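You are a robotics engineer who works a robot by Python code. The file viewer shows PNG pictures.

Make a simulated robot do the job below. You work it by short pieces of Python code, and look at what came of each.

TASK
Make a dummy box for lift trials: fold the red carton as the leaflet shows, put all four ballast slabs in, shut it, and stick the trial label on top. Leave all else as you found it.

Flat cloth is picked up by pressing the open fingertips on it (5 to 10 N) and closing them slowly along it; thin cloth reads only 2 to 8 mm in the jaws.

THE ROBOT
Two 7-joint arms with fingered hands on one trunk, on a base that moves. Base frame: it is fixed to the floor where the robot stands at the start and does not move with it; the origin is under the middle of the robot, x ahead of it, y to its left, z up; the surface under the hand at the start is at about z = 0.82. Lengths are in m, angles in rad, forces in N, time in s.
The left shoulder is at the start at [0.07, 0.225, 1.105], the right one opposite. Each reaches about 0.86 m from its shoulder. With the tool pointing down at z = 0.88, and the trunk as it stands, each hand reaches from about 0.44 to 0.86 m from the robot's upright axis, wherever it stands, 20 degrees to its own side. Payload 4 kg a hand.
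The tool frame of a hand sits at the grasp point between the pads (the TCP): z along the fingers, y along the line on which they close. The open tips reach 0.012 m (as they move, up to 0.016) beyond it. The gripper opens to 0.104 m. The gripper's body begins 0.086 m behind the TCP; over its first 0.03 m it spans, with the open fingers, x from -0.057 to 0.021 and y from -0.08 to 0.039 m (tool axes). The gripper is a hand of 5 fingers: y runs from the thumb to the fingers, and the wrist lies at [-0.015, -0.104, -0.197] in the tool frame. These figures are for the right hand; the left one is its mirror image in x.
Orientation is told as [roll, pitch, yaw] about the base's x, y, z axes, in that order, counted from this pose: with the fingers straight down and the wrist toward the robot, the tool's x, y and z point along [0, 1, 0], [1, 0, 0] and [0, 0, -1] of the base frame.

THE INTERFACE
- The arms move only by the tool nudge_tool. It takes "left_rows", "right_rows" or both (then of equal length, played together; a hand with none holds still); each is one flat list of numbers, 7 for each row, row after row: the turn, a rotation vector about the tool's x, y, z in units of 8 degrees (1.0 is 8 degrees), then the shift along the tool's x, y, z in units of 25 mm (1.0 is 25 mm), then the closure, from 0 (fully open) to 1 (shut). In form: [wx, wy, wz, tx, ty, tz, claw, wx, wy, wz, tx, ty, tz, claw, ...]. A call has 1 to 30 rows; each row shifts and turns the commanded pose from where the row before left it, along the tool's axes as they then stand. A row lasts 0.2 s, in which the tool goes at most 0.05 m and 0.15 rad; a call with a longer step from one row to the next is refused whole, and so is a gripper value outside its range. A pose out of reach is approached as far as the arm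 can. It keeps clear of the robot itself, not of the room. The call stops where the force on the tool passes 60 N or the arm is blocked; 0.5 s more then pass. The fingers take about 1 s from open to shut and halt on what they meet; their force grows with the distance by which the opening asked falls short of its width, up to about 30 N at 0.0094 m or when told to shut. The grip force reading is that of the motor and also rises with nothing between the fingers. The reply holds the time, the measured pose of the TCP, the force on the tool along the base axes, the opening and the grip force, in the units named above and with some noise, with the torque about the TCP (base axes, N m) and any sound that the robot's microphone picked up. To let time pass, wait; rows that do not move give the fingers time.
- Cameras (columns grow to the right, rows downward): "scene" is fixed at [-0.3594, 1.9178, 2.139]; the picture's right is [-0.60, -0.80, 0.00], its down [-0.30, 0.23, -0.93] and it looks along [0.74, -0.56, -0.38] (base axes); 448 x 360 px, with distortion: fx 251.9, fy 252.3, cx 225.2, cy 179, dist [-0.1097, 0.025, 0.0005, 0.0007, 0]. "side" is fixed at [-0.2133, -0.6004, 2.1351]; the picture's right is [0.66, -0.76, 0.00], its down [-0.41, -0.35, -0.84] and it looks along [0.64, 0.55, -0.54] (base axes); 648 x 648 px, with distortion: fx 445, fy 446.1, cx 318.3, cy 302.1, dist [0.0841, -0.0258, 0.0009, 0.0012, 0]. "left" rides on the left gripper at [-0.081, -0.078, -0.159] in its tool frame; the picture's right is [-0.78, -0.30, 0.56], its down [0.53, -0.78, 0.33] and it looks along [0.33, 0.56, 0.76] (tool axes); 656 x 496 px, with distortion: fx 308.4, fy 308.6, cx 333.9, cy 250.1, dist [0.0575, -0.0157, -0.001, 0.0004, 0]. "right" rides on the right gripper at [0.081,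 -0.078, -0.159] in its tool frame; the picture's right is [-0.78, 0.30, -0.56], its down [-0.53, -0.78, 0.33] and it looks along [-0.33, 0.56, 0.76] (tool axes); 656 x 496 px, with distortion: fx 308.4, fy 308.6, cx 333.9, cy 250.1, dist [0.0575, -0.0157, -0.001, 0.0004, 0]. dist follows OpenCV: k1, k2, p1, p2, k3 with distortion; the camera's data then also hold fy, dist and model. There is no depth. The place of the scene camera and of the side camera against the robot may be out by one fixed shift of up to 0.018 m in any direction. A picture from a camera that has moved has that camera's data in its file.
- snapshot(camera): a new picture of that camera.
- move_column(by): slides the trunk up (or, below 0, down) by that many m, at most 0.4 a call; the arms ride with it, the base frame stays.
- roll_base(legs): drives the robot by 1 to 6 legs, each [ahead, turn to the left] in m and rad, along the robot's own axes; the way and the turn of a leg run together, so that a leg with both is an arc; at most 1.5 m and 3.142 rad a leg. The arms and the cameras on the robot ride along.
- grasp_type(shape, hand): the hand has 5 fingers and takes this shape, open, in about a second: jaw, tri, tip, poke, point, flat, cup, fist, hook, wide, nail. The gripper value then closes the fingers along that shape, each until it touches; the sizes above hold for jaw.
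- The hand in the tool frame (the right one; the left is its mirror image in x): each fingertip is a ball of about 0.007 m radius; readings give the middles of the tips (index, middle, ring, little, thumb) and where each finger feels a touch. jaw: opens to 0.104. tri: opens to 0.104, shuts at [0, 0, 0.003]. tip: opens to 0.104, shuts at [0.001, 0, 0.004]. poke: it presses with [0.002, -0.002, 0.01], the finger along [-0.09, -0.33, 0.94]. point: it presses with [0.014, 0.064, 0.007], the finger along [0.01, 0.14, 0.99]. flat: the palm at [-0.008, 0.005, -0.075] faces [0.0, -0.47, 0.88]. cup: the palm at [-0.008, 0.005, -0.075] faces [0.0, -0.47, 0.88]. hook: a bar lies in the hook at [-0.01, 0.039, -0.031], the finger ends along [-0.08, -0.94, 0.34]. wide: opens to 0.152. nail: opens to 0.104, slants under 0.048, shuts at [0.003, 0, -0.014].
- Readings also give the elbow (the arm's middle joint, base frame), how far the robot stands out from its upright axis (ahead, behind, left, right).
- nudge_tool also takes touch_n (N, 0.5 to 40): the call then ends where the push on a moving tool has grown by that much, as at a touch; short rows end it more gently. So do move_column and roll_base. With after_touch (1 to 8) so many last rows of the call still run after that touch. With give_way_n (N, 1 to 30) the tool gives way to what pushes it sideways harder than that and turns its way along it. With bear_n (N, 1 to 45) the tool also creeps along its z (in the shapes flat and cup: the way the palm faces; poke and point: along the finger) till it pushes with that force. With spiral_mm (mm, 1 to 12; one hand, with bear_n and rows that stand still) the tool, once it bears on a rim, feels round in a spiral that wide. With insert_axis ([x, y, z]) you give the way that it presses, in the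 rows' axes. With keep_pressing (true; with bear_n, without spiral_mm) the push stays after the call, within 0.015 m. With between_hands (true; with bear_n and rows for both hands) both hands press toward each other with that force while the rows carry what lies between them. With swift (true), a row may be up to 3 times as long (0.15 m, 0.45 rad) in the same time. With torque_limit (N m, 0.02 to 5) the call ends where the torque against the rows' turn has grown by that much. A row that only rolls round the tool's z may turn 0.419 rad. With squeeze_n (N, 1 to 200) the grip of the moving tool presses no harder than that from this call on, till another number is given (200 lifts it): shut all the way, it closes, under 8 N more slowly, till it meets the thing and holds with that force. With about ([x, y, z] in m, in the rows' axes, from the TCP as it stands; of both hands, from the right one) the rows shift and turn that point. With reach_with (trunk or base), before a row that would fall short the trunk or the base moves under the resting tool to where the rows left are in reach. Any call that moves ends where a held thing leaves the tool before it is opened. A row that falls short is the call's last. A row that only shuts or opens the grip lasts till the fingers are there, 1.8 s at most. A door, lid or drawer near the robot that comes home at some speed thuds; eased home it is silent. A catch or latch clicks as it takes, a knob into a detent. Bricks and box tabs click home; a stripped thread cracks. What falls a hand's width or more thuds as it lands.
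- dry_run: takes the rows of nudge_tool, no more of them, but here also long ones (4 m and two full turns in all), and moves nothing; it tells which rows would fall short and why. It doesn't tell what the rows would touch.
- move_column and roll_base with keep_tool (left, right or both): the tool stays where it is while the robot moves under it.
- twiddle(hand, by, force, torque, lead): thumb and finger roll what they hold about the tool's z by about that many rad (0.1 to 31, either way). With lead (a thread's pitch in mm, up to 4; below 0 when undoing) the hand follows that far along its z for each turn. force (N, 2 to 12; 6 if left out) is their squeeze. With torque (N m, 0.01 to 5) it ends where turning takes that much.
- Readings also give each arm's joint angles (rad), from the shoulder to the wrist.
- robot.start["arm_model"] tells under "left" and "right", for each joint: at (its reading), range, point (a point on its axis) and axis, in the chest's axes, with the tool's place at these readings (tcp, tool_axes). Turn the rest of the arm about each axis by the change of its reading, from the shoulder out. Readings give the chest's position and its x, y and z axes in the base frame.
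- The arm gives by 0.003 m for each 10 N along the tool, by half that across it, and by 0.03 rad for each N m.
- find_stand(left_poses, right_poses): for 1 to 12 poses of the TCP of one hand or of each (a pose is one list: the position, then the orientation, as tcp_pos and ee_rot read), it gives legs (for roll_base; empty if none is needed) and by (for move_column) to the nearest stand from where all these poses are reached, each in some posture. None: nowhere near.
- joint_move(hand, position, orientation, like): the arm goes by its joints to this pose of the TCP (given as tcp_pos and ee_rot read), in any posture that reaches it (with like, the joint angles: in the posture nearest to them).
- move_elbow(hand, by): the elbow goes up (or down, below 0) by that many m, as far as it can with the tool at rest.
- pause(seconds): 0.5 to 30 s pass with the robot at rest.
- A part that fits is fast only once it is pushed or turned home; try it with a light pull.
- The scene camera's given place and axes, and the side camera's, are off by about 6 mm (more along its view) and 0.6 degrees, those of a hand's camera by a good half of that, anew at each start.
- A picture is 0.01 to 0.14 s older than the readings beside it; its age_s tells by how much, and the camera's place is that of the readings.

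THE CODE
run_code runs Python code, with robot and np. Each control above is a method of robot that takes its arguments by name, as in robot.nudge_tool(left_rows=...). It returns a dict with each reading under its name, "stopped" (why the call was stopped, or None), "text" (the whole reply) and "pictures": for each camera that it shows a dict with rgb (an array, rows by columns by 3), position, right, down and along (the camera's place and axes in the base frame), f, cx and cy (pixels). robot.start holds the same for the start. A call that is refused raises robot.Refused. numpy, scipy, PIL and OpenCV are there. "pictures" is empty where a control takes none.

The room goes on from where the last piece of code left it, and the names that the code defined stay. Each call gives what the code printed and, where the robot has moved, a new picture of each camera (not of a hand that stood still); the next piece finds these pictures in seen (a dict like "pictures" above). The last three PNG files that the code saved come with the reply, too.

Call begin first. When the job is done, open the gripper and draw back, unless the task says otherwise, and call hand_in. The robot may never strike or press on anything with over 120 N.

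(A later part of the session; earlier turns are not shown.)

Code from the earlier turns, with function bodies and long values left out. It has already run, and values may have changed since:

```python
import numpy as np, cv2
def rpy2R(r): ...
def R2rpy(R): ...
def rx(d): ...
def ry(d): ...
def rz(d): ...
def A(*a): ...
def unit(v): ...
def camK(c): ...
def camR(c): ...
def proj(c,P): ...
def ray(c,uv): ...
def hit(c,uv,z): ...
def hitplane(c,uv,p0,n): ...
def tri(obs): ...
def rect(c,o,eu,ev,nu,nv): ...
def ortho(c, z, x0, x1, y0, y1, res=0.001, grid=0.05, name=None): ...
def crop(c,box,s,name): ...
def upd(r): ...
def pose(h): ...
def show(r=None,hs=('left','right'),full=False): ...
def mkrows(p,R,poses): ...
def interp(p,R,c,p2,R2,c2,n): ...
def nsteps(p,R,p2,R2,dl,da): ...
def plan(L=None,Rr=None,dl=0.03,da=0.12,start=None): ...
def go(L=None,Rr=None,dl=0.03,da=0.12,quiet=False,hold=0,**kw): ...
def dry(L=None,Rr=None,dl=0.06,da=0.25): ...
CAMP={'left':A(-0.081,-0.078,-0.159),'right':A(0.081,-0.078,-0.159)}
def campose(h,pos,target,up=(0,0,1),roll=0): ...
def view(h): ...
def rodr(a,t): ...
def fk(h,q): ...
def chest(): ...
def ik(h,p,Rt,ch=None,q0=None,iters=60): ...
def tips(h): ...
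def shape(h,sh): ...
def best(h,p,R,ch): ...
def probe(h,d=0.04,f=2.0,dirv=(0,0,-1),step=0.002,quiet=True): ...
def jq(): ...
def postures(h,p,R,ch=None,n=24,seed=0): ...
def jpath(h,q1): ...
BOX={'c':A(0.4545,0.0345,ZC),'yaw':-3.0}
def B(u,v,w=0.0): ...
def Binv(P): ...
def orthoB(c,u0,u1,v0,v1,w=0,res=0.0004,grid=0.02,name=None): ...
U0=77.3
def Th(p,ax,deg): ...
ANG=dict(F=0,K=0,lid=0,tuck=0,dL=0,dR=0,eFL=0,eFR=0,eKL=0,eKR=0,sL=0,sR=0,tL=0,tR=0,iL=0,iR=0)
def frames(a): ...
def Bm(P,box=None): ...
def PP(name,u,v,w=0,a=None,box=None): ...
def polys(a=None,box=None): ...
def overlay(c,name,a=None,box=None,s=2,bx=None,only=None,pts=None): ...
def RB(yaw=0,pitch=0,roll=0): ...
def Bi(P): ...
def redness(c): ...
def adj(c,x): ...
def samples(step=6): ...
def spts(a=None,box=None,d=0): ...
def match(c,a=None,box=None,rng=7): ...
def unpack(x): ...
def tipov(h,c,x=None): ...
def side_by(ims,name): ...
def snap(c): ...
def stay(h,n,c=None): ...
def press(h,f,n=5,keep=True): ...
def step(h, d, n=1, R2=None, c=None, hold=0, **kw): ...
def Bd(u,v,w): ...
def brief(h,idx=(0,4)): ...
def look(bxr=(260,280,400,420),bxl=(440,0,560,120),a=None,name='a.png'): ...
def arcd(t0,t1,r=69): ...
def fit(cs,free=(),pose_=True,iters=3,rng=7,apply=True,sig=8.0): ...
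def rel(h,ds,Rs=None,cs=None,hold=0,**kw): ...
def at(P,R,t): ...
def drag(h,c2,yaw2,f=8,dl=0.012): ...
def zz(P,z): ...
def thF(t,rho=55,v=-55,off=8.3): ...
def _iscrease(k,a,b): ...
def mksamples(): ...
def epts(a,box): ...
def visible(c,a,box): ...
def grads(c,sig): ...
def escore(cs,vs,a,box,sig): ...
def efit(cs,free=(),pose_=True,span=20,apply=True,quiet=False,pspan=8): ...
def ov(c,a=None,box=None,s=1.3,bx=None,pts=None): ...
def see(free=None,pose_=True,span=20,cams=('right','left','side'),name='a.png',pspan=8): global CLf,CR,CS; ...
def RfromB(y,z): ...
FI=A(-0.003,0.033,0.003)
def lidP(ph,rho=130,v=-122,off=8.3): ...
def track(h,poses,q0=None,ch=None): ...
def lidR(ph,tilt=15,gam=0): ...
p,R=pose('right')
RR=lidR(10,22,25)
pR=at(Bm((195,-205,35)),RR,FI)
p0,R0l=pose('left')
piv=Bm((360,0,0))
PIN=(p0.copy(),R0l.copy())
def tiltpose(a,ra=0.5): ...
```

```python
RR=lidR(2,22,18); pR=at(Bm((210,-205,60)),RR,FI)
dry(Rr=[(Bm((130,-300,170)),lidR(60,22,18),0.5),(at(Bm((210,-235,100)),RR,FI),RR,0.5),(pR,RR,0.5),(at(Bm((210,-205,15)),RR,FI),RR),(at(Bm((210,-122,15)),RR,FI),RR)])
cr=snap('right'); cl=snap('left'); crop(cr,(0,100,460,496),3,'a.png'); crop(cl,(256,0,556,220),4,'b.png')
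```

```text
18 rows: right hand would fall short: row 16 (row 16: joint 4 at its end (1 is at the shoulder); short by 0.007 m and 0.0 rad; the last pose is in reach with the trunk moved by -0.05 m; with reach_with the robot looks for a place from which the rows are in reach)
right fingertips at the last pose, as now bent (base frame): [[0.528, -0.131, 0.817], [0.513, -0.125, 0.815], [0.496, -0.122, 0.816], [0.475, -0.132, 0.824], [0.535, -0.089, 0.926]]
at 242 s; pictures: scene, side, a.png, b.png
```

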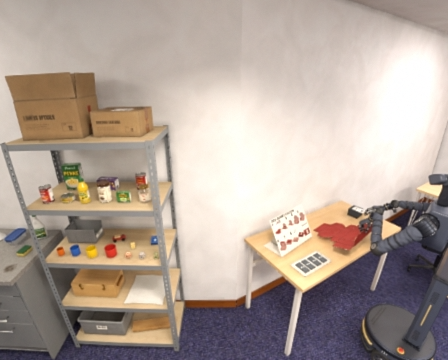

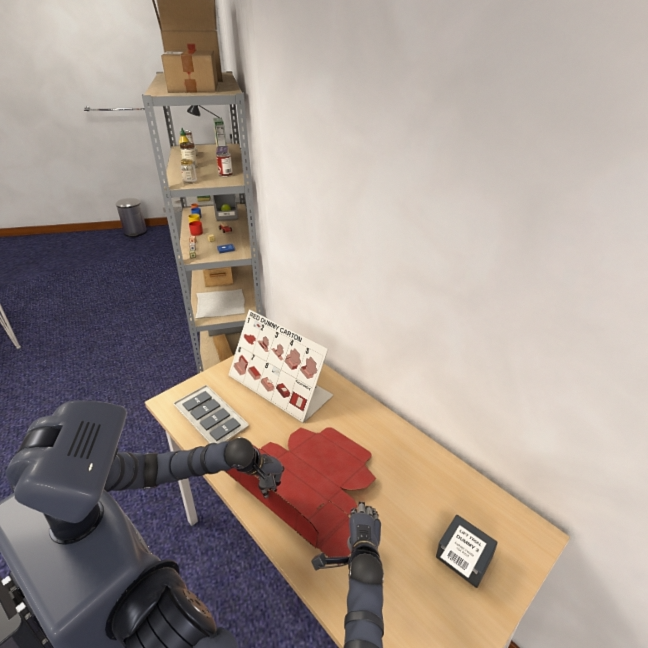

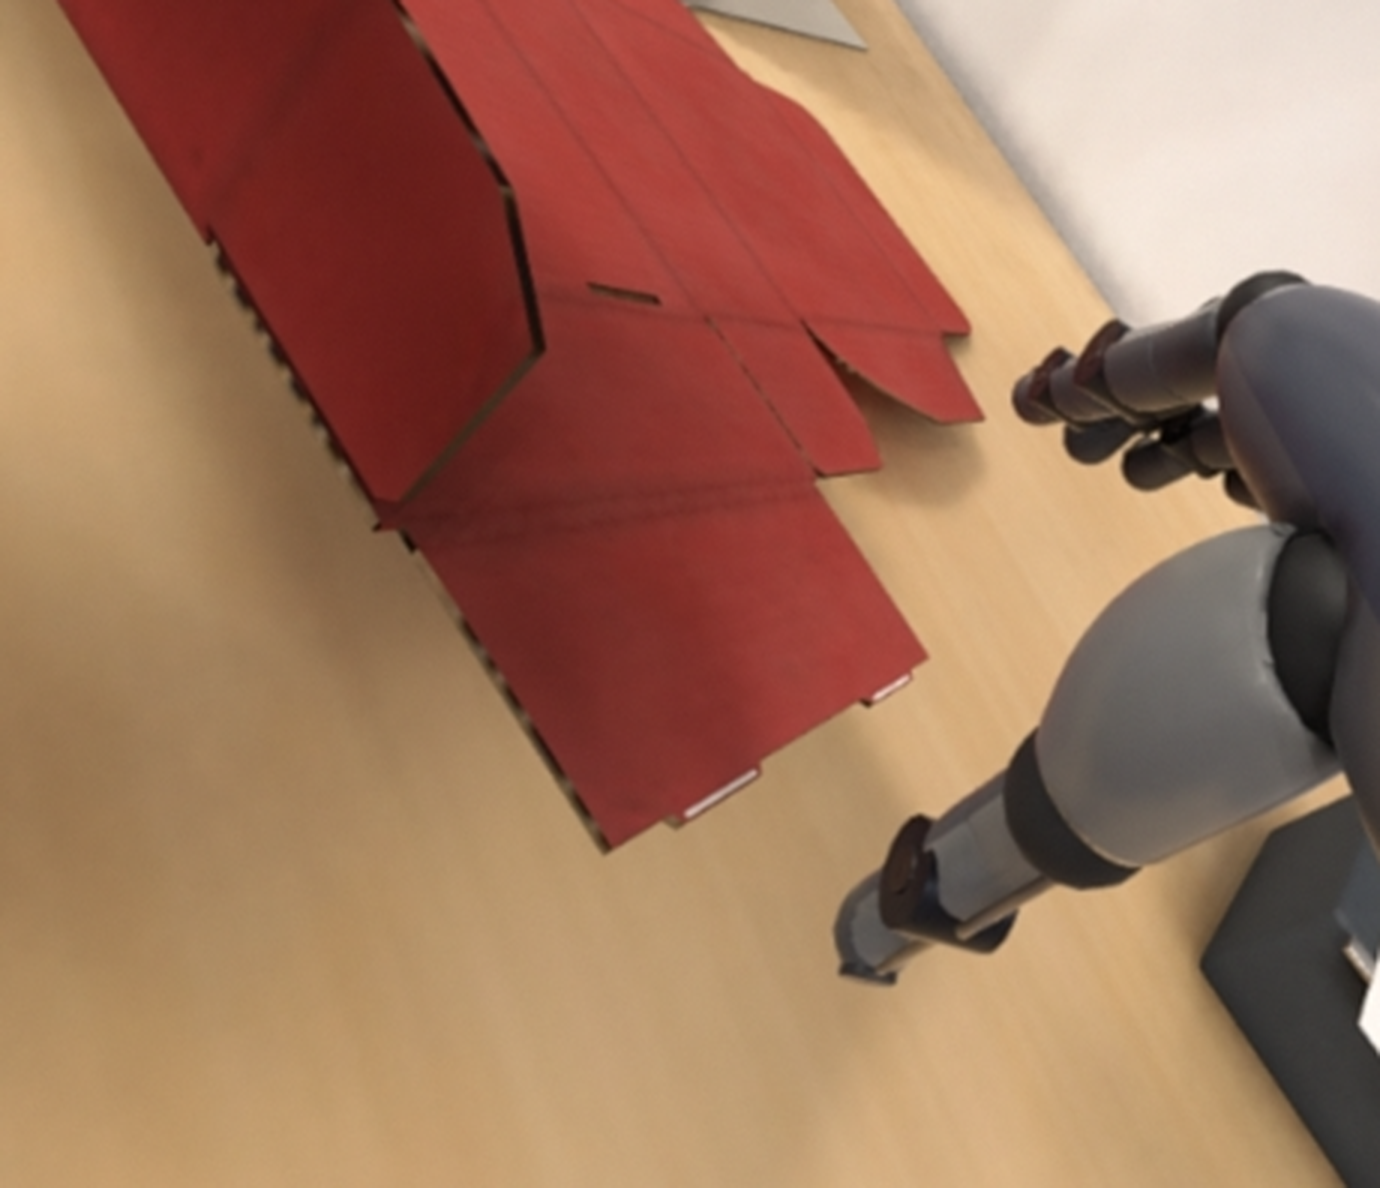

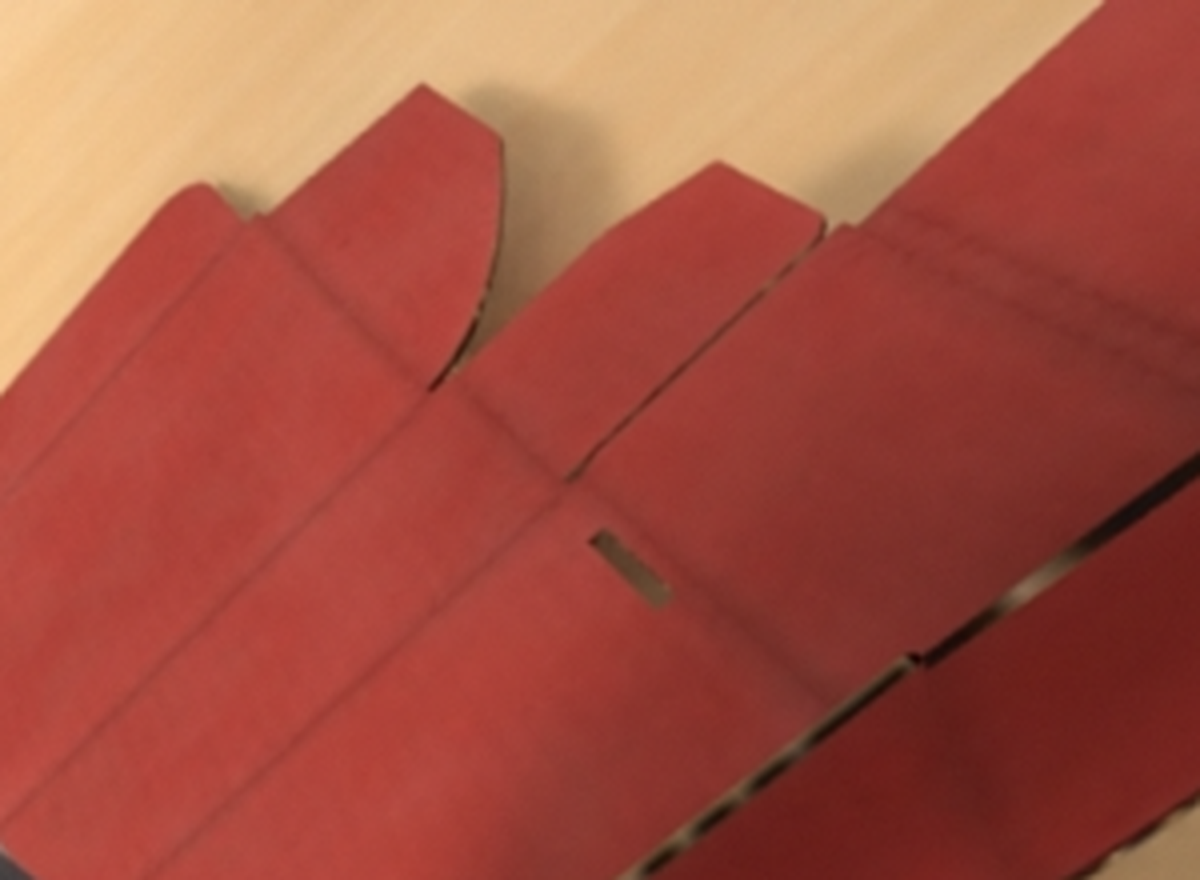

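```python
for nm,a,b in (('dust near',(312.3,240),(381.8,34.5)),('dust far',(328.3,239.3),(361.5,21)),('ear',(293.6,255.6),(435.5,40)),('notch',(268,206.7),(364,97))):
    X,e=tri([(cr,A(*a)-0.5),(cl,A(*b)-0.5)]); print(nm,Bi(X),np.round(e,1))
r=upd(robot.move_column(by=-0.08,keep_tool='both')); show(r); jq()
dry(Rr=[(Bm((130,-290,170)),lidR(60,22,18),0.5),(at(Bm((210,-225,100)),RR,FI),RR,0.5),(pR,RR,0.5),(at(Bm((210,-205,15)),RR,FI),RR),(at(Bm((210,-122,15)),RR,FI),RR)])
```

```text
dust near [ 224.1 -141.4   37. ] [0.6 0.8]
dust far [ 283.  -136.5   22. ] [0.2 0.2]
ear [ 148.2 -169.1   55.8] [0.7 0.9]
notch [162.1 -89.6  49.5] [0.1 0.1]
t=243.8 stopped: None
  left p [0.2756 0.0172 0.9761] rpy [ 0.2 10.4 -3.8] F [-1.0, 0.2, -0.7] T [-0.02, -0.02, -0.02] w 0.0 g 12.1
  right p [ 0.3388 -0.2435  0.98  ] rpy [ -0.2 -19.9  36.7] F [0.2, -0.3, -0.6] T [0.0, -0.03, 0.02] w 0.1036 g 0.0
   | left_touch: [[-0.0055, -0.0008, 0.0038], [0.0098, -0.0021, 0.0035], [0.0276, -0.0025, -0.0002], -, [-0.0001, -0.004, 0.0031]]
left [0.805, 0.182, -0.841, 1.967, 0.435, -2.011, 0.93] elbow [0.1114, 0.2719, 1.0093]
right [0.476, 1.14, -0.56, 2.004, 1.22, -0.696, -0.019] elbow [-0.0451, -0.5184, 1.1015]
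chest [-0.1988, -0.0003, 1.2234] [-0.2002, 0.0, -0.004]
18 rows: every row is in reach
right fingertips at the last pose, as now bent (base frame): [[0.528, -0.131, 0.816], [0.513, -0.124, 0.814], [0.496, -0.122, 0.815], [0.475, -0.132, 0.824], [0.535, -0.089, 0.925]]
at 244 s; pictures: scene, side
```

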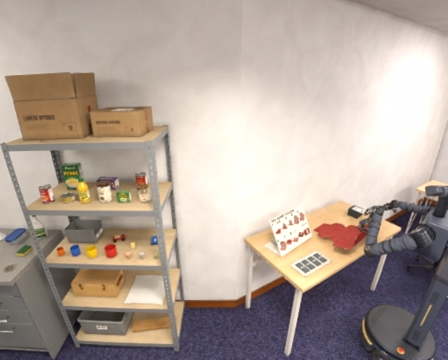

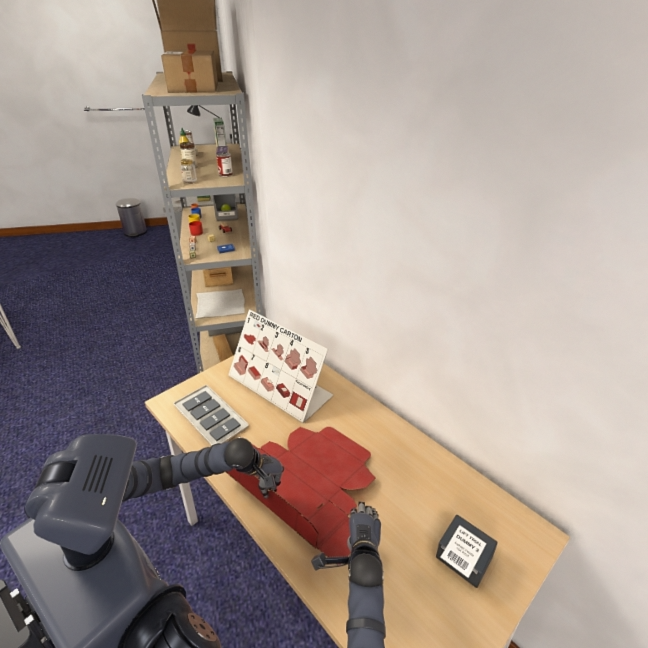

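```python
RR=lidR(0,24,10)
r=go(Rr=[(Bm((140,-290,175)),lidR(60,22,18),0.5),(at(Bm((226,-215,105)),RR,FI),RR,0.5),(at(Bm((226,-185,55)),RR,FI),RR,0.5),(at(Bm((226,-178,30)),RR,FI),RR)],squeeze_n=200); brief('right',(0,1,2,3,4))
r=probe('right',0.025,2.0); brief('right',(0,1,2,3,4)); jq()
```

```text
t=251.2 stopped: None
  right p [ 0.539  -0.1783  0.9142] rpy [  -0.7   66.1 -104.4] F [0.1, -0.2, -0.5] T [0.0, -0.02, -0.03] w 0.0521 g 0.1
   | left_touch: [[-0.0053, -0.0008, 0.0041], [0.0108, -0.002, 0.0034], [0.0273, -0.0026, -0.0004], -, [-0.0005, -0.0031, 0.0025]]
   | right hand out of reach, approached as far as the arm can: row 1 (row 1: the arm is stretched; short by 0.017 m and 0.0 rad)
   | right joints allow a turn about the tool's z of: [0.0, 0.0]
   err right [ -3.8 -12.7  30.6] mm 0.3 deg
r tcp [ 227.8 -180.9   92. ] tips [ 231.8 -191.6   59.2] [ 215.  -188.7   60.7] [ 198.5 -189.3   62.1] [ 181.  -198.9   64.6] [ 230.9 -165.   121.7] F [0.1, -0.2, -0.5] touch None  ['right hand out of reach, approached as far as the arm can: row 1 (row 1: the arm is stretched; short by 0.017 m and 0.0 rad)']
r tcp [ 224.5 -181.2   71.8] tips [ 228.8 -192.1   39.1] [ 211.9 -189.2   40.5] [ 195.4 -189.7   41.7] [ 177.9 -199.3   44.1] [ 227.4 -165.1  101.4] F [-0.2, 0.4, 0.2] touch None  ['right hand out of reach, approached as far as the arm can: row 13 (row 13: the arm is stretched; short by 0.004 m and 0.0 rad)']
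left [0.803, 0.183, -0.841, 1.967, 0.433, -2.009, 0.93] elbow [0.1191, 0.2693, 1.0049]
right [1.257, 0.11, 0.295, 0.148, 0.26, -1.377, 1.564] elbow [0.1892, -0.2679, 1.1402]
chest [-0.1988, -0.0, 1.2242] [-0.2002, 0.0, -0.004]
at 256 s; pictures: scene, right, side
```

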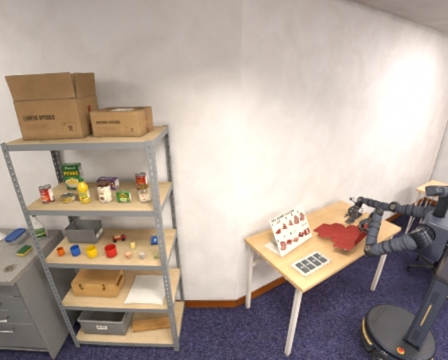

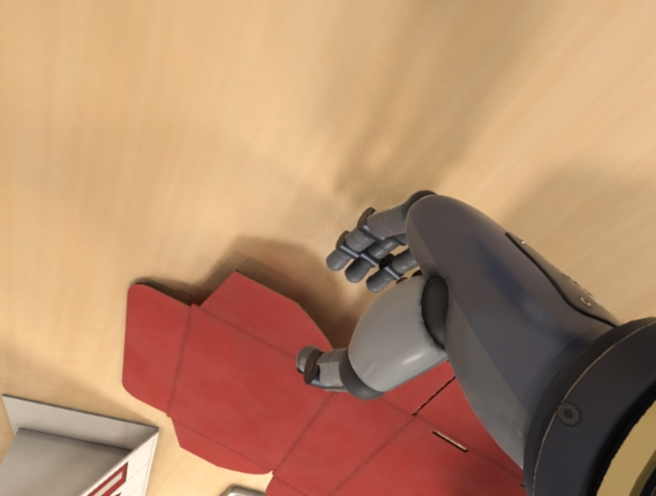

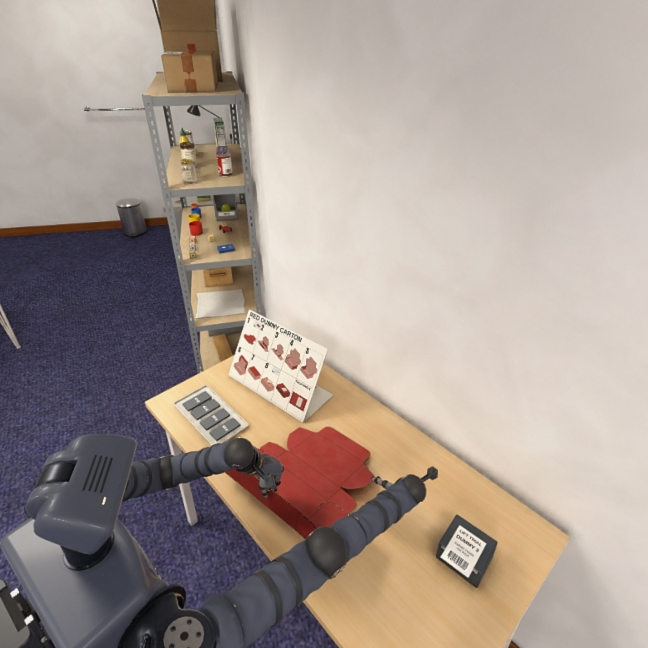

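```python
r=upd(robot.move_elbow(hand='left',by=0.07)); show(r,('left',)); jq()
r=upd(robot.roll_base(legs=[[0.07,0]],keep_tool='both')); show(r); jq()
```

```text
t=256.6 stopped: None
  left p [0.2739 0.018  0.9762] rpy [ 0.3 10.4 -3.7] F [-0.4, -0.3, -1.1] T [-0.02, 0.04, -0.04] w 0.0 g 12.1
   | left_touch: [[-0.0054, 0.0, 0.0043], [0.011, -0.0008, 0.0039], [0.0274, -0.0026, 0.0], -, [0.0, -0.0025, 0.0029]]
left [1.072, 0.353, -1.141, 1.967, 0.733, -1.829, 1.222] elbow [0.1514, 0.3221, 1.081]
right [1.236, 0.108, 0.258, 0.19, 0.298, -1.398, 1.574] elbow [0.1871, -0.2655, 1.1371]
chest [-0.2004, 0.0004, 1.223] [-0.2002, 0.0, -0.004]
t=258.8 stopped: None
  left p [0.2736 0.0173 0.976 ] rpy [ 0.2 10.4 -3.8] F [0.0, -1.0, 0.4] T [0.0, -0.04, -0.01] w 0.0 g 11.8
  right p [ 0.5346 -0.1791  0.8952] rpy [   0.5   65.8 -103.4] F [-1.1, -0.7, 0.2] T [0.01, 0.0, 0.03] w 0.0521 g 0.1
   | left_touch: [[-0.0059, 0.0005, 0.0034], [0.0115, -0.0019, 0.0038], [0.027, -0.003, -0.0002], -, [-0.0001, -0.0026, 0.0032]]
left [1.025, 0.354, -1.175, 2.19, 0.726, -1.965, 1.386] elbow [0.2152, 0.3227, 1.0673]
right [0.806, 0.01, 0.283, 1.051, 0.316, -1.805, 1.682] elbow [0.191, -0.2336, 1.0074]
chest [-0.1302, -0.0006, 1.2224] [-0.135, 0.0021, -0.002]
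at 259 s; pictures: scene, side
```

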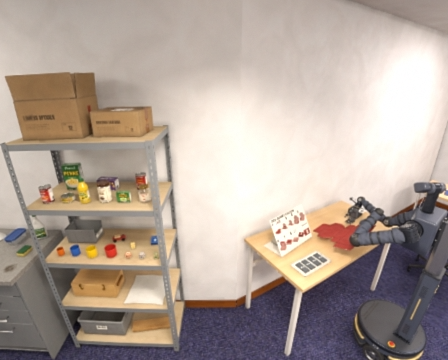

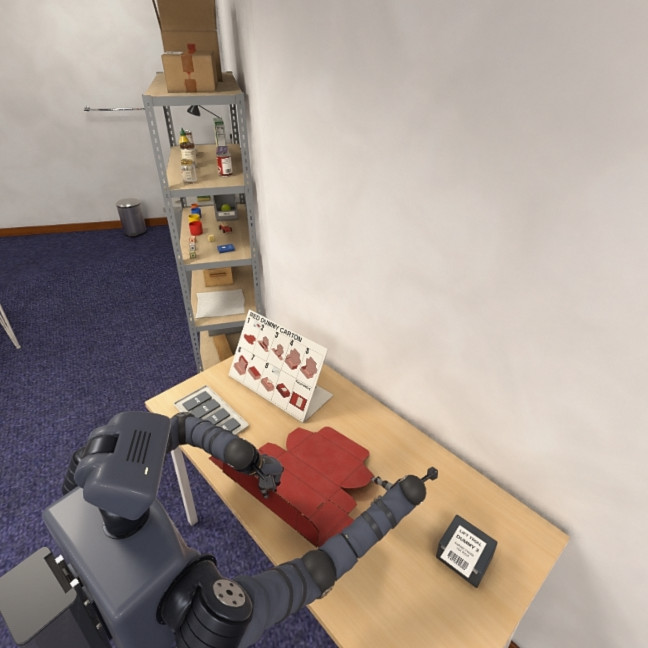

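```python
r=go(Rr=[(at(Bm((224,-180,28)),RR,FI),RR)],quiet=True)
r=probe('right',0.025,2.0); brief('right',(0,1,2,3,4))
p,R=pose('right')
r=go(Rr=[(p+A(0,0,0.004),None),(p+Bd(-2,40,4),None),(p+Bd(-2,78,4),None)],dl=0.012,touch_n=3,quiet=True); brief('right',(0,1,2,3,4)); jq()
```

```text
r tcp [ 228.2 -171.2   45. ] tips [ 232.4 -182.1   12.3] [ 215.6 -179.2   13.7] [ 199.1 -179.8   15. ] [ 181.5 -189.3   17.4] [ 231.1 -155.    74.6] F [-0.2, -0.6, 2.6] touch [None, [-0.013, 0.0524, -0.0045], None, None, None] stopped in row 10 (right hand): the force on the tool changed by as much as was asked; the commanded pose now lies on the row's line, as far along as the tool got []
r tcp [225.4 -92.   47.3] tips [ 229.6 -102.8   14.6] [ 212.7 -100.    16. ] [ 196.3 -100.5   17.3] [ 178.7 -110.1   19.7] [228.3 -75.9  76.9] F [0.6, -0.3, -1.1] touch None  []
left [1.023, 0.354, -1.176, 2.189, 0.723, -1.963, 1.384] elbow [0.2152, 0.3227, 1.0673]
right [0.792, 0.093, -0.202, 0.986, 0.681, -1.566, 1.97] elbow [0.1886, -0.2516, 1.009]
chest [-0.1296, 0.0012, 1.2237] [-0.1351, 0.0021, -0.002]
at 266 s; pictures: scene, right, side
```

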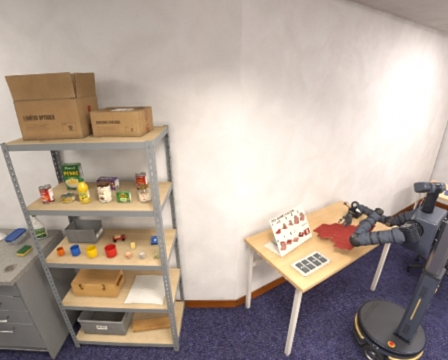

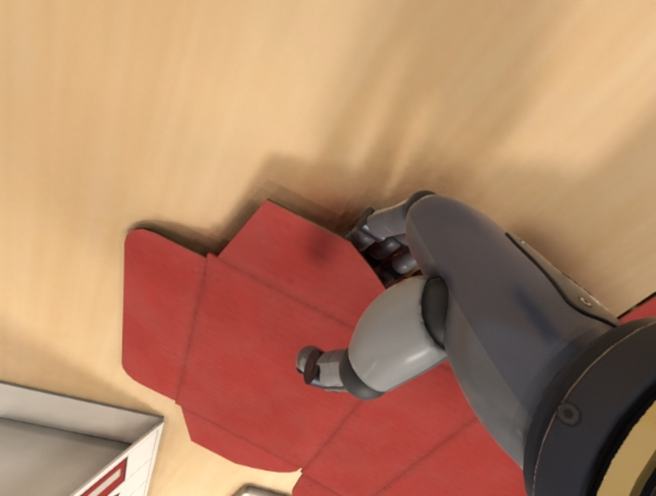

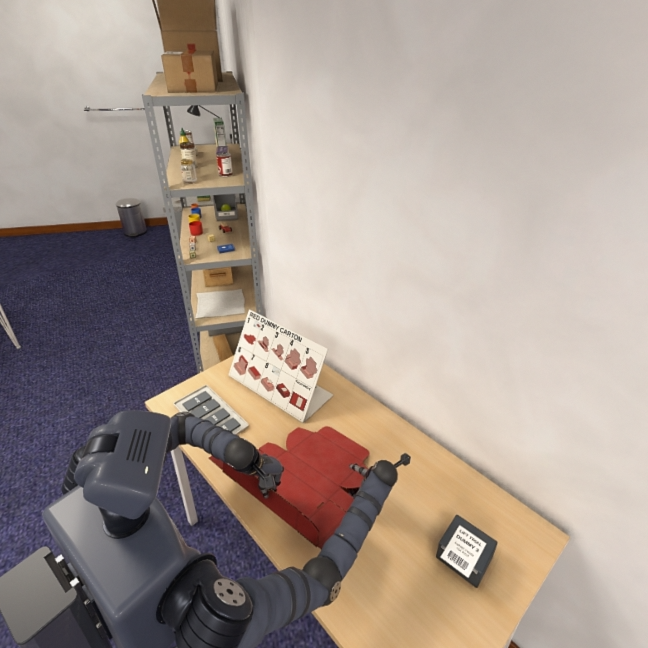

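```python
r=go(L=[tiltpose(a) for a in (11,7,3,1)],dl=0.012,quiet=True); brief('left'); brief('right')
r=go(L=[tiltpose(0.1)],dl=0.003,quiet=True,hold=2); brief('left'); brief('right')
r=go(L=(None,None,0.55),quiet=True,hold=1)
r=go(L=[(pose('left')[0]+A(0,0,0.07),None),(Bm((-10,70,130)),RB(-50),0.3)],squeeze_n=200,quiet=True); brief('right'); jq()
ANG['K']=7
see(['K','F','lid'],span=8,pspan=16)
```

```text
l tcp [-74.1   0.2  54.8] tips [-69.1  -5.8  50.4] [-82.9   0.1  52.4] F [0.4, 0.3, 0.5] touch [[-0.0058, 0.0011, 0.0045], [0.011, -0.0015, 0.0037], [0.0268, -0.0039, 0.0004], None, [-0.0002, -0.0028, 0.0019]]  []
r tcp [225.2 -91.9  47.3] tips [ 229.4 -102.7   14.6] [228.1 -75.9  76.9] F [-0.2, -0.3, -0.9] touch [None, None, [-0.0279, 0.0274, -0.0017], [-0.0415, 0.0314, -0.0088], None]  []
l tcp [-76.8  -0.4  47.2] tips [-72.2  -5.   42.9] [-86.    0.6  44.1] F [0.22, -0.12, 0.97] touch [[-0.0049, -0.0003, 0.005], [0.0114, -0.0007, 0.0036], [0.0258, -0.0042, -0.0005], None, [0.0005, -0.0043, 0.0018]]  []
r tcp [225.3 -92.1  47.3] tips [ 229.5 -102.9   14.6] [228.2 -76.   76.9] F [0.05, -0.37, -0.46] touch [None, None, [-0.0283, 0.0277, -0.0025], None, None]  []
r tcp [225.4 -91.9  47.2] tips [ 229.6 -102.7   14.5] [228.3 -75.8  76.8] F [-0.6, 0.3, -1.5] touch [None, None, [-0.0275, 0.0269, -0.0024], None, None]  []
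left [1.182, 0.88, -1.375, 2.152, 1.087, -0.997, 0.36] elbow [0.15, 0.4687, 1.1388]
right [0.791, 0.093, -0.201, 0.988, 0.681, -1.566, 1.97] elbow [0.187, -0.2485, 1.0069]
chest [-0.1294, -0.0009, 1.2245] [-0.1351, 0.0021, -0.002]
efit d [-1.7 10.5] 7.06 {'K': 4.9, 'F': 93.5, 'lid': 0.0} box [0.3219 0.027 ] 3.49
at 275 s; pictures: scene, left, side, a.png
```

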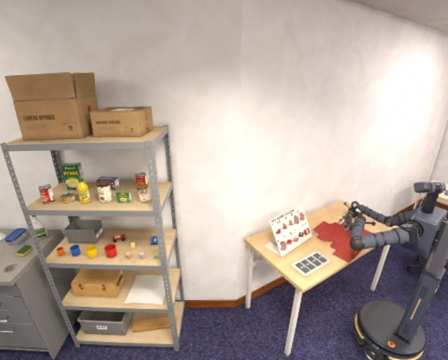

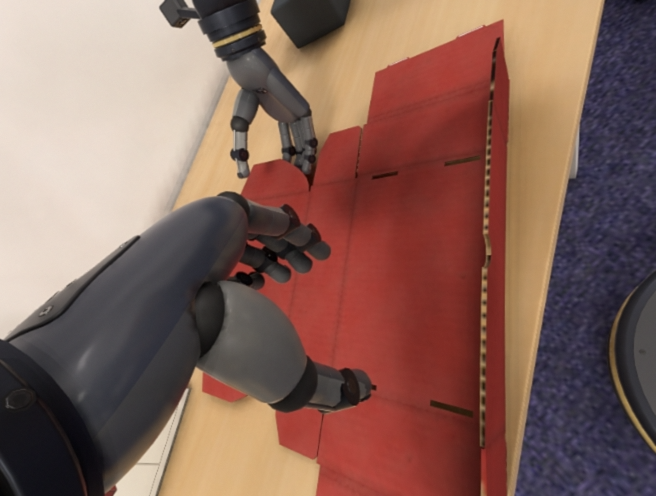

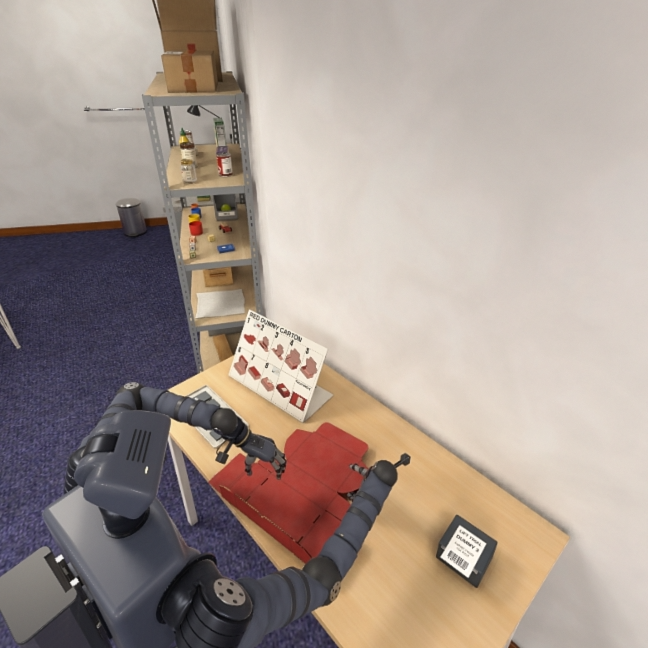

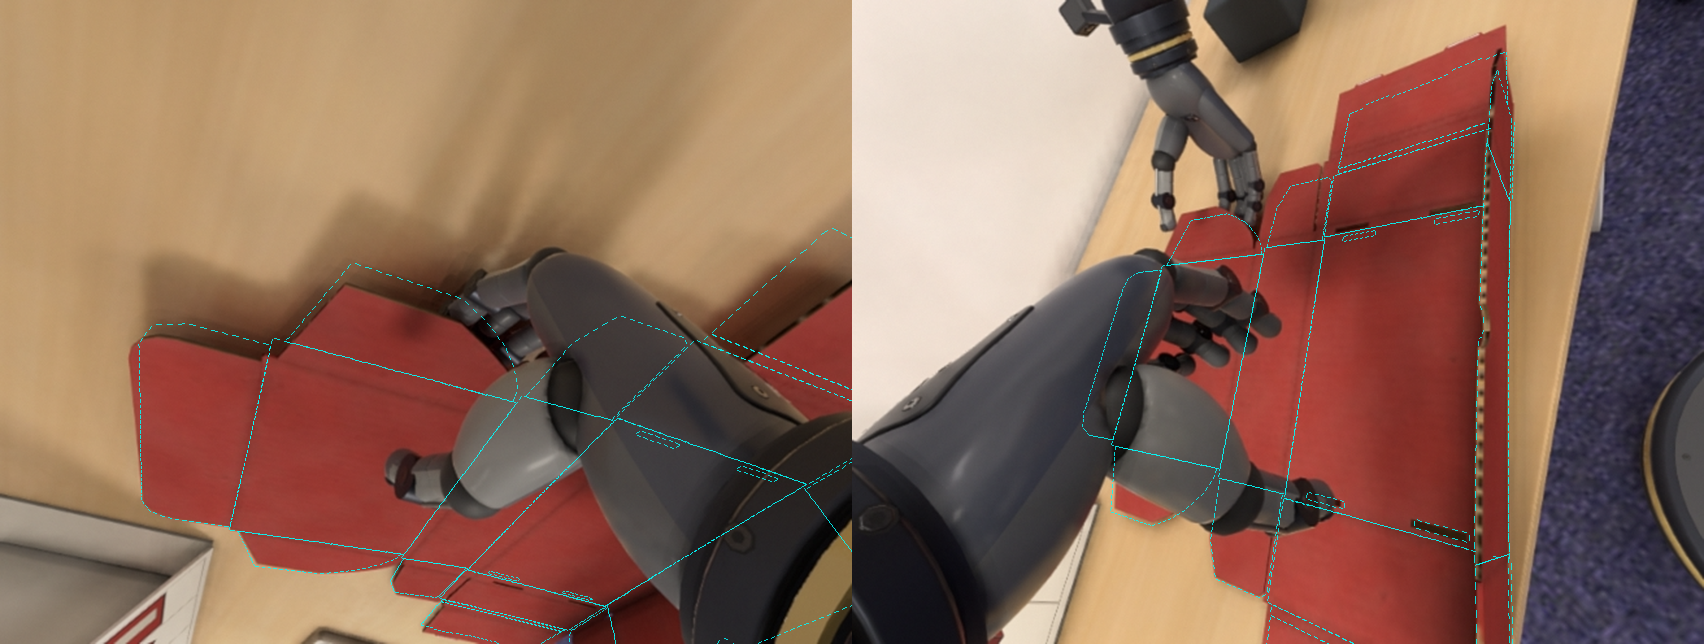

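```python
brief('right',(0,1,2,3,4))
r=step('right',Bd(3,10,0),3); brief('right',(0,1,2,3))
r=go(L=[(Bm((-8,20,70)),RB(-88),0.3),(Bm((-8,20,26)),RB(-88),0.3)],quiet=True); brief('left')
r=probe('left',0.025,6.0); brief('left'); press('left',22,5); brief('right',(0,1,2,3))
ANG['K']=9
see(['K','F','lid'],span=8,pspan=10)
```

```text
r tcp [ 212.7 -129.5   47.2] tips [ 215.6 -140.8   14.5] [ 199.2 -135.9   15.9] [ 182.3 -133.4   16.9] [ 164.  -141.5   19.6] [ 217.6 -113.9   76.8] F [-0.6, 0.3, -1.5] touch [None, None, [-0.0275, 0.0269, -0.0024], None, None]  []
r tcp [ 215.3 -118.8   47.3] tips [ 218.1 -130.1   14.6] [ 201.8 -125.2   16. ] [ 185.3 -124.1   16.2] [ 166.5 -130.9   19.7] F [0.0, 0.2, -0.7] touch [None, None, [-0.028, 0.0289, -0.0017], None, None]  []
l tcp [-7.5 20.5 24. ] tips [-11.4 -23.8  19.7] [-9.4 64.  20.9] F [0.1, -0.3, -0.9] touch None  []
l tcp [-8.8 21.5 14.3] tips [-12.7 -22.8  10.2] [-9.7 66.8 11.1] F [0.4, 1.7, 3.9] touch [None, [0.0136, 0.0426, 0.0124], None, None, None] stopped in row 10 (left hand): the force on the tool changed by as much as was asked; the commanded pose now lies on the row's line, as far along as the tool got []
t=281.9 stopped: None
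  left p [0.3126 0.0476 0.8328] rpy [  0.6  -0.7 -84.4] F [-1.6, 2.4, 23.1] T [0.21, 0.06, 0.06] w 0.0718 g 0.2
   | left_mean force: [-0.41, 1.97, 17.73]
   | left_still pressing with: 22
   | left_touch: [[-0.0096, 0.0487, 0.0105], [0.0079, 0.0435, 0.0124], -, -, [-0.0037, -0.0511, 0.0105]]
   | right_mean force: [0.32, -0.23, -2.23]
   | right_touch: [-, -, [-0.0281, 0.029, -0.0005], -, -]
   | left joints allow a turn about the tool's z of: [2.793, -2.094]
r tcp [ 214.4 -119.2   47.9] tips [ 217.4 -130.5   15.2] [ 201.  -125.6   16.5] [ 184.6 -122.4   16.3] [ 167.3 -131.1   19.2] F [0.32, -0.23, -2.23] touch [None, None, [-0.0281, 0.029, -0.0005], None, None]  []
efit d [-0.2  8.9] 0.97 {'K': 13.0, 'F': 94.1, 'lid': -0.6} box [0.3211 0.0359] 4.46
at 282 s; pictures: scene, right, left, side, a.png
```

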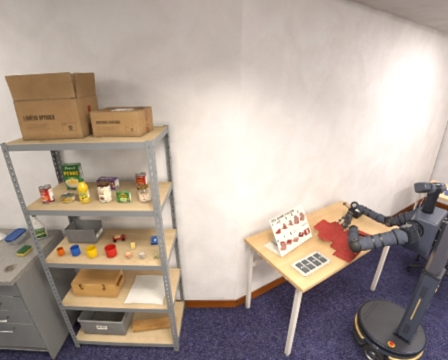

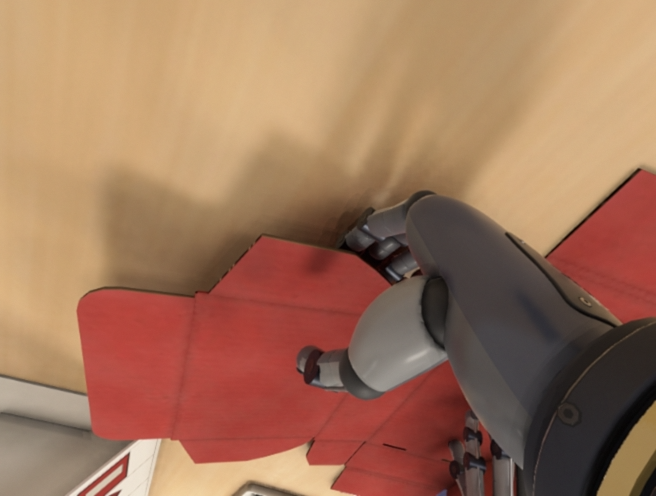

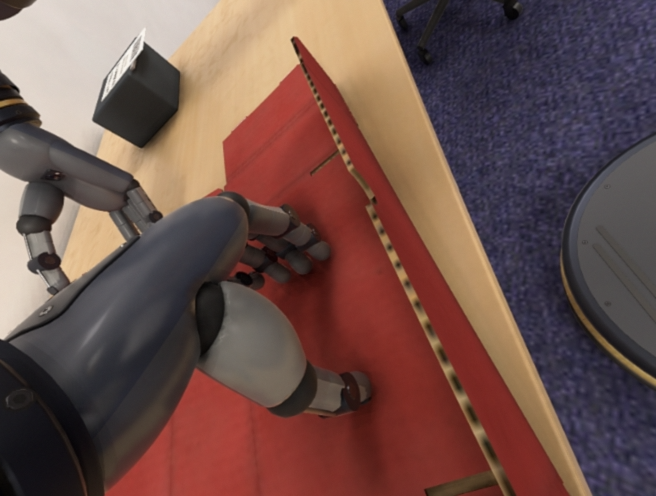

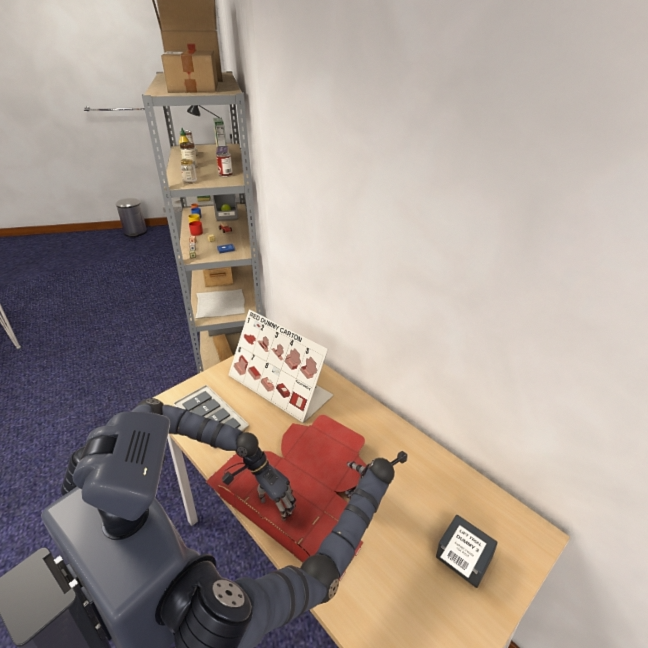

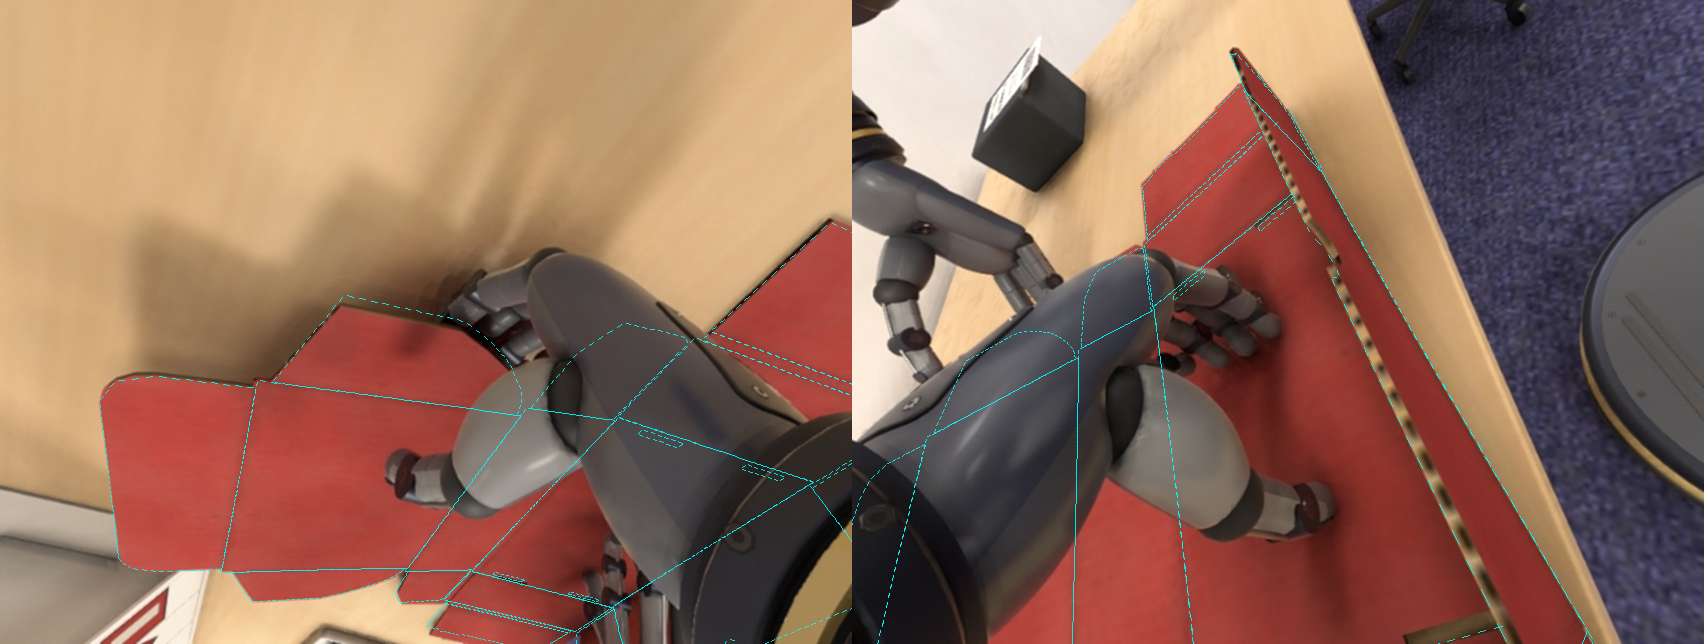

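```python
def lp(ph,rho=135,v=-112):
    R=lidR(min(ph,75),15+9*max(0,(25-ph)/12),np.interp(ph,[13,90],[10,-10])); return (at(lidP(ph,rho,v),R,FI),R)
ps=[lp(a) for a in (14,20,26,32,38,44,50)]
dry(Rr=ps+[lp(a) for a in (60,70,80,90,100)])
r=go(Rr=ps[:1],dl=0.008,quiet=True); brief('right',(0,1,2,3))
r=go(Rr=ps[1:4],dl=0.01,quiet=True,hold=2); brief('right',(0,1,2,3))
r=go(Rr=ps[4:],dl=0.01,quiet=True,hold=2); brief('right',(0,1,2,3)); jq()
ANG.update(K=48,lid=4,dR=3)
see(['K','lid','dR'],span=10,pspan=6)
```

```text
13 rows: every row is in reach
right fingertips at the last pose, as now bent (base frame): [[0.395, -0.069, 0.964], [0.391, -0.072, 0.948], [0.387, -0.078, 0.933], [0.384, -0.094, 0.922], [0.329, -0.059, 0.973]]
r tcp [ 207.4 -105.7   55.7] tips [ 219.5 -116.4   25.8] [ 202.8 -113.3   22.2] [ 185.6 -114.    20.9] [ 169.5 -123.1   17.9] F [0.5, -3.3, -2.8] touch [[0.0085, 0.0315, -0.0505], None, [-0.027, 0.0254, -0.001], [-0.0443, 0.0303, -0.0184], None]  []
r tcp [ 182.  -105.    95.1] tips [ 203.6 -110.2   71. ] [ 189.5 -109.    61.4] [ 175.5 -110.9   52.1] [ 161.4 -121.7   44.4] F [0.69, -0.6, -3.33] touch [None, None, [-0.0278, 0.0277, 0.0002], [-0.0452, 0.0314, -0.027], None]  []
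r tcp [ 146.9 -106.6  120.4] tips [ 176.  -110.4  103.7] [ 164.6 -111.4   90.9] [ 154.3 -114.8   77.4] [ 144.1 -127.1   67.1] F [2.02, -0.03, -1.4] touch [[0.0091, 0.0295, -0.0514], None, [-0.0277, 0.0279, 0.0001], [-0.0439, 0.0301, -0.0201], None]  []
left [1.051, 0.689, -1.51, 1.796, 1.393, -0.794, -0.473] elbow [0.1711, 0.4205, 1.0908]
right [0.4, 0.312, -0.309, 1.634, 0.976, -1.019, 1.449] elbow [0.0795, -0.3207, 0.9394]
chest [-0.1306, -0.0003, 1.2231] [-0.1351, 0.0021, -0.002]
efit d [ 2.3 -0.4] 0.83 {'K': 50.9, 'lid': 2.6, 'dR': 10.9} box [0.3235 0.0357] 5.29
at 287 s; pictures: scene, right, side, a.png
```

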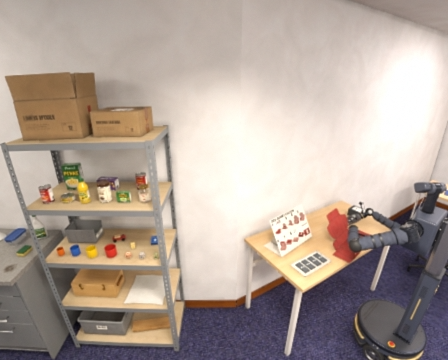

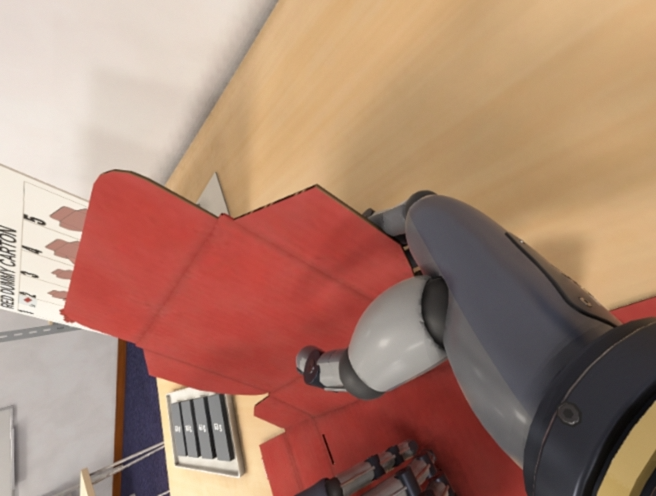

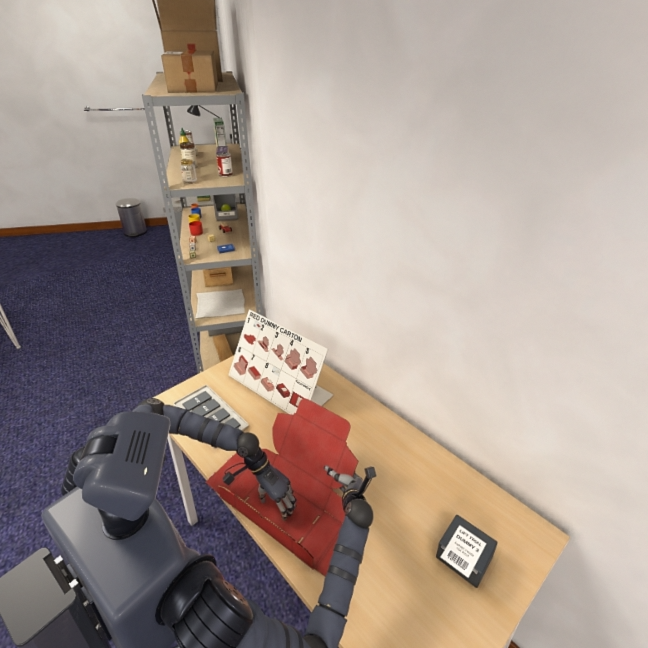

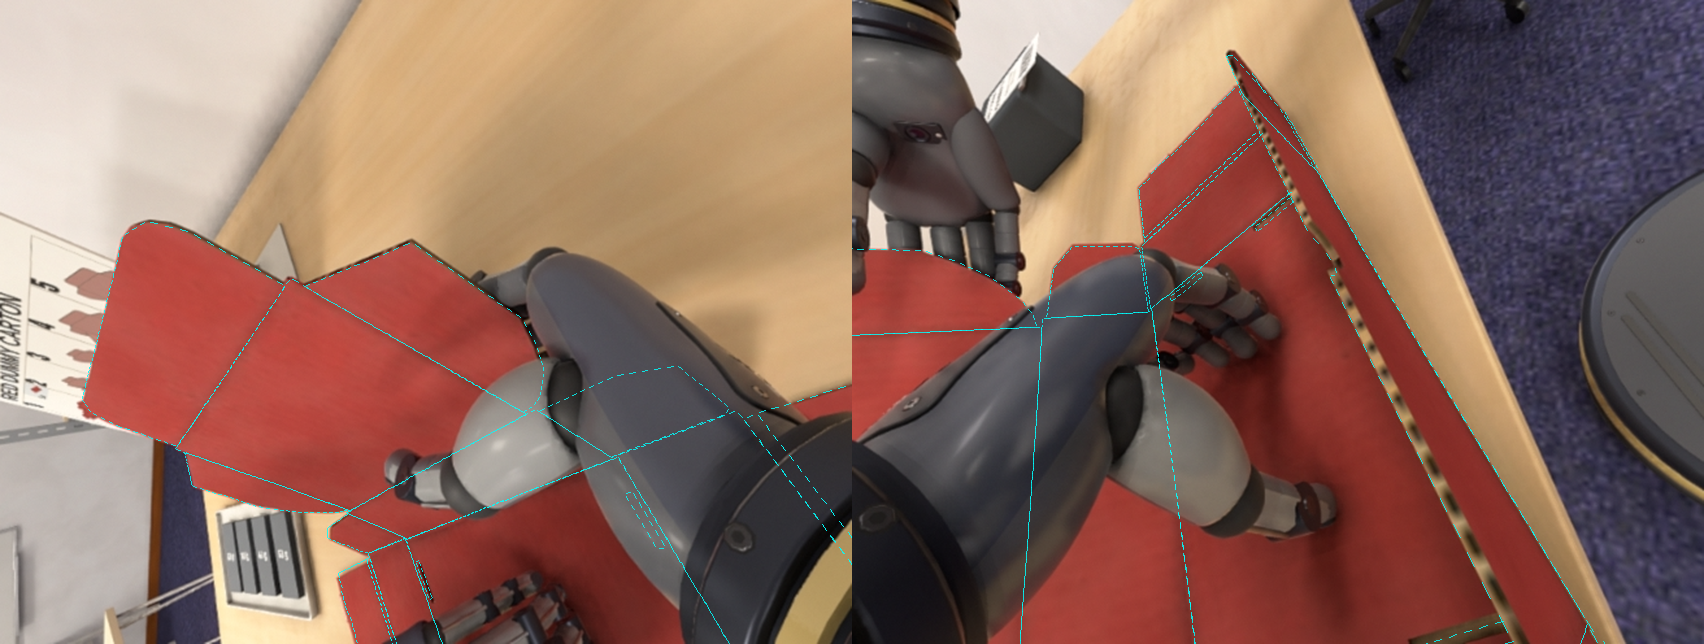

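```python
r=upd(robot.move_elbow(hand='right',by=0.09)); jq()
r=go(Rr=[lp(a,135,-116) for a in (56,62,68,74,80,85)],dl=0.01,quiet=True,hold=2); brief('right',(0,1,2,3,4)); jq()
ANG.update(K=85)
see(['K','lid','dR'],span=10,pspan=6)
```

```text
left [1.051, 0.689, -1.511, 1.796, 1.391, -0.792, -0.473] elbow [0.1711, 0.4205, 1.0908]
right [0.709, 0.693, -0.939, 1.63, 1.201, -0.574, 1.761] elbow [0.1219, -0.4252, 1.0319]
chest [-0.1306, -0.0004, 1.2233] [-0.1351, 0.0021, -0.002]
r tcp [  65.5 -109.1  145.1] tips [  99.  -112.4  143.2] [  94.2 -115.8  126.8] [  90.4 -121.9  112.7] [  86.5 -136.7   99.5] [ 34.3 -97.7 151.8] F [1.94, -0.66, -1.03] touch [None, None, [-0.0293, 0.0269, -0.0002], [-0.044, 0.0312, -0.0165], None]  []
left [1.051, 0.689, -1.511, 1.796, 1.393, -0.792, -0.473] elbow [0.1711, 0.4205, 1.0908]
right [0.403, 0.817, -0.784, 1.951, 0.787, -0.351, 1.684] elbow [0.0478, -0.4548, 1.0135]
chest [-0.1305, -0.0004, 1.2232] [-0.1351, 0.0021, -0.002]
efit d [0.  1.1] -0.11 {'K': 86.4, 'lid': 2.6, 'dR': 8.7} box [0.3234 0.0368] 5.18
at 292 s; pictures: scene, right, side, a.png
```

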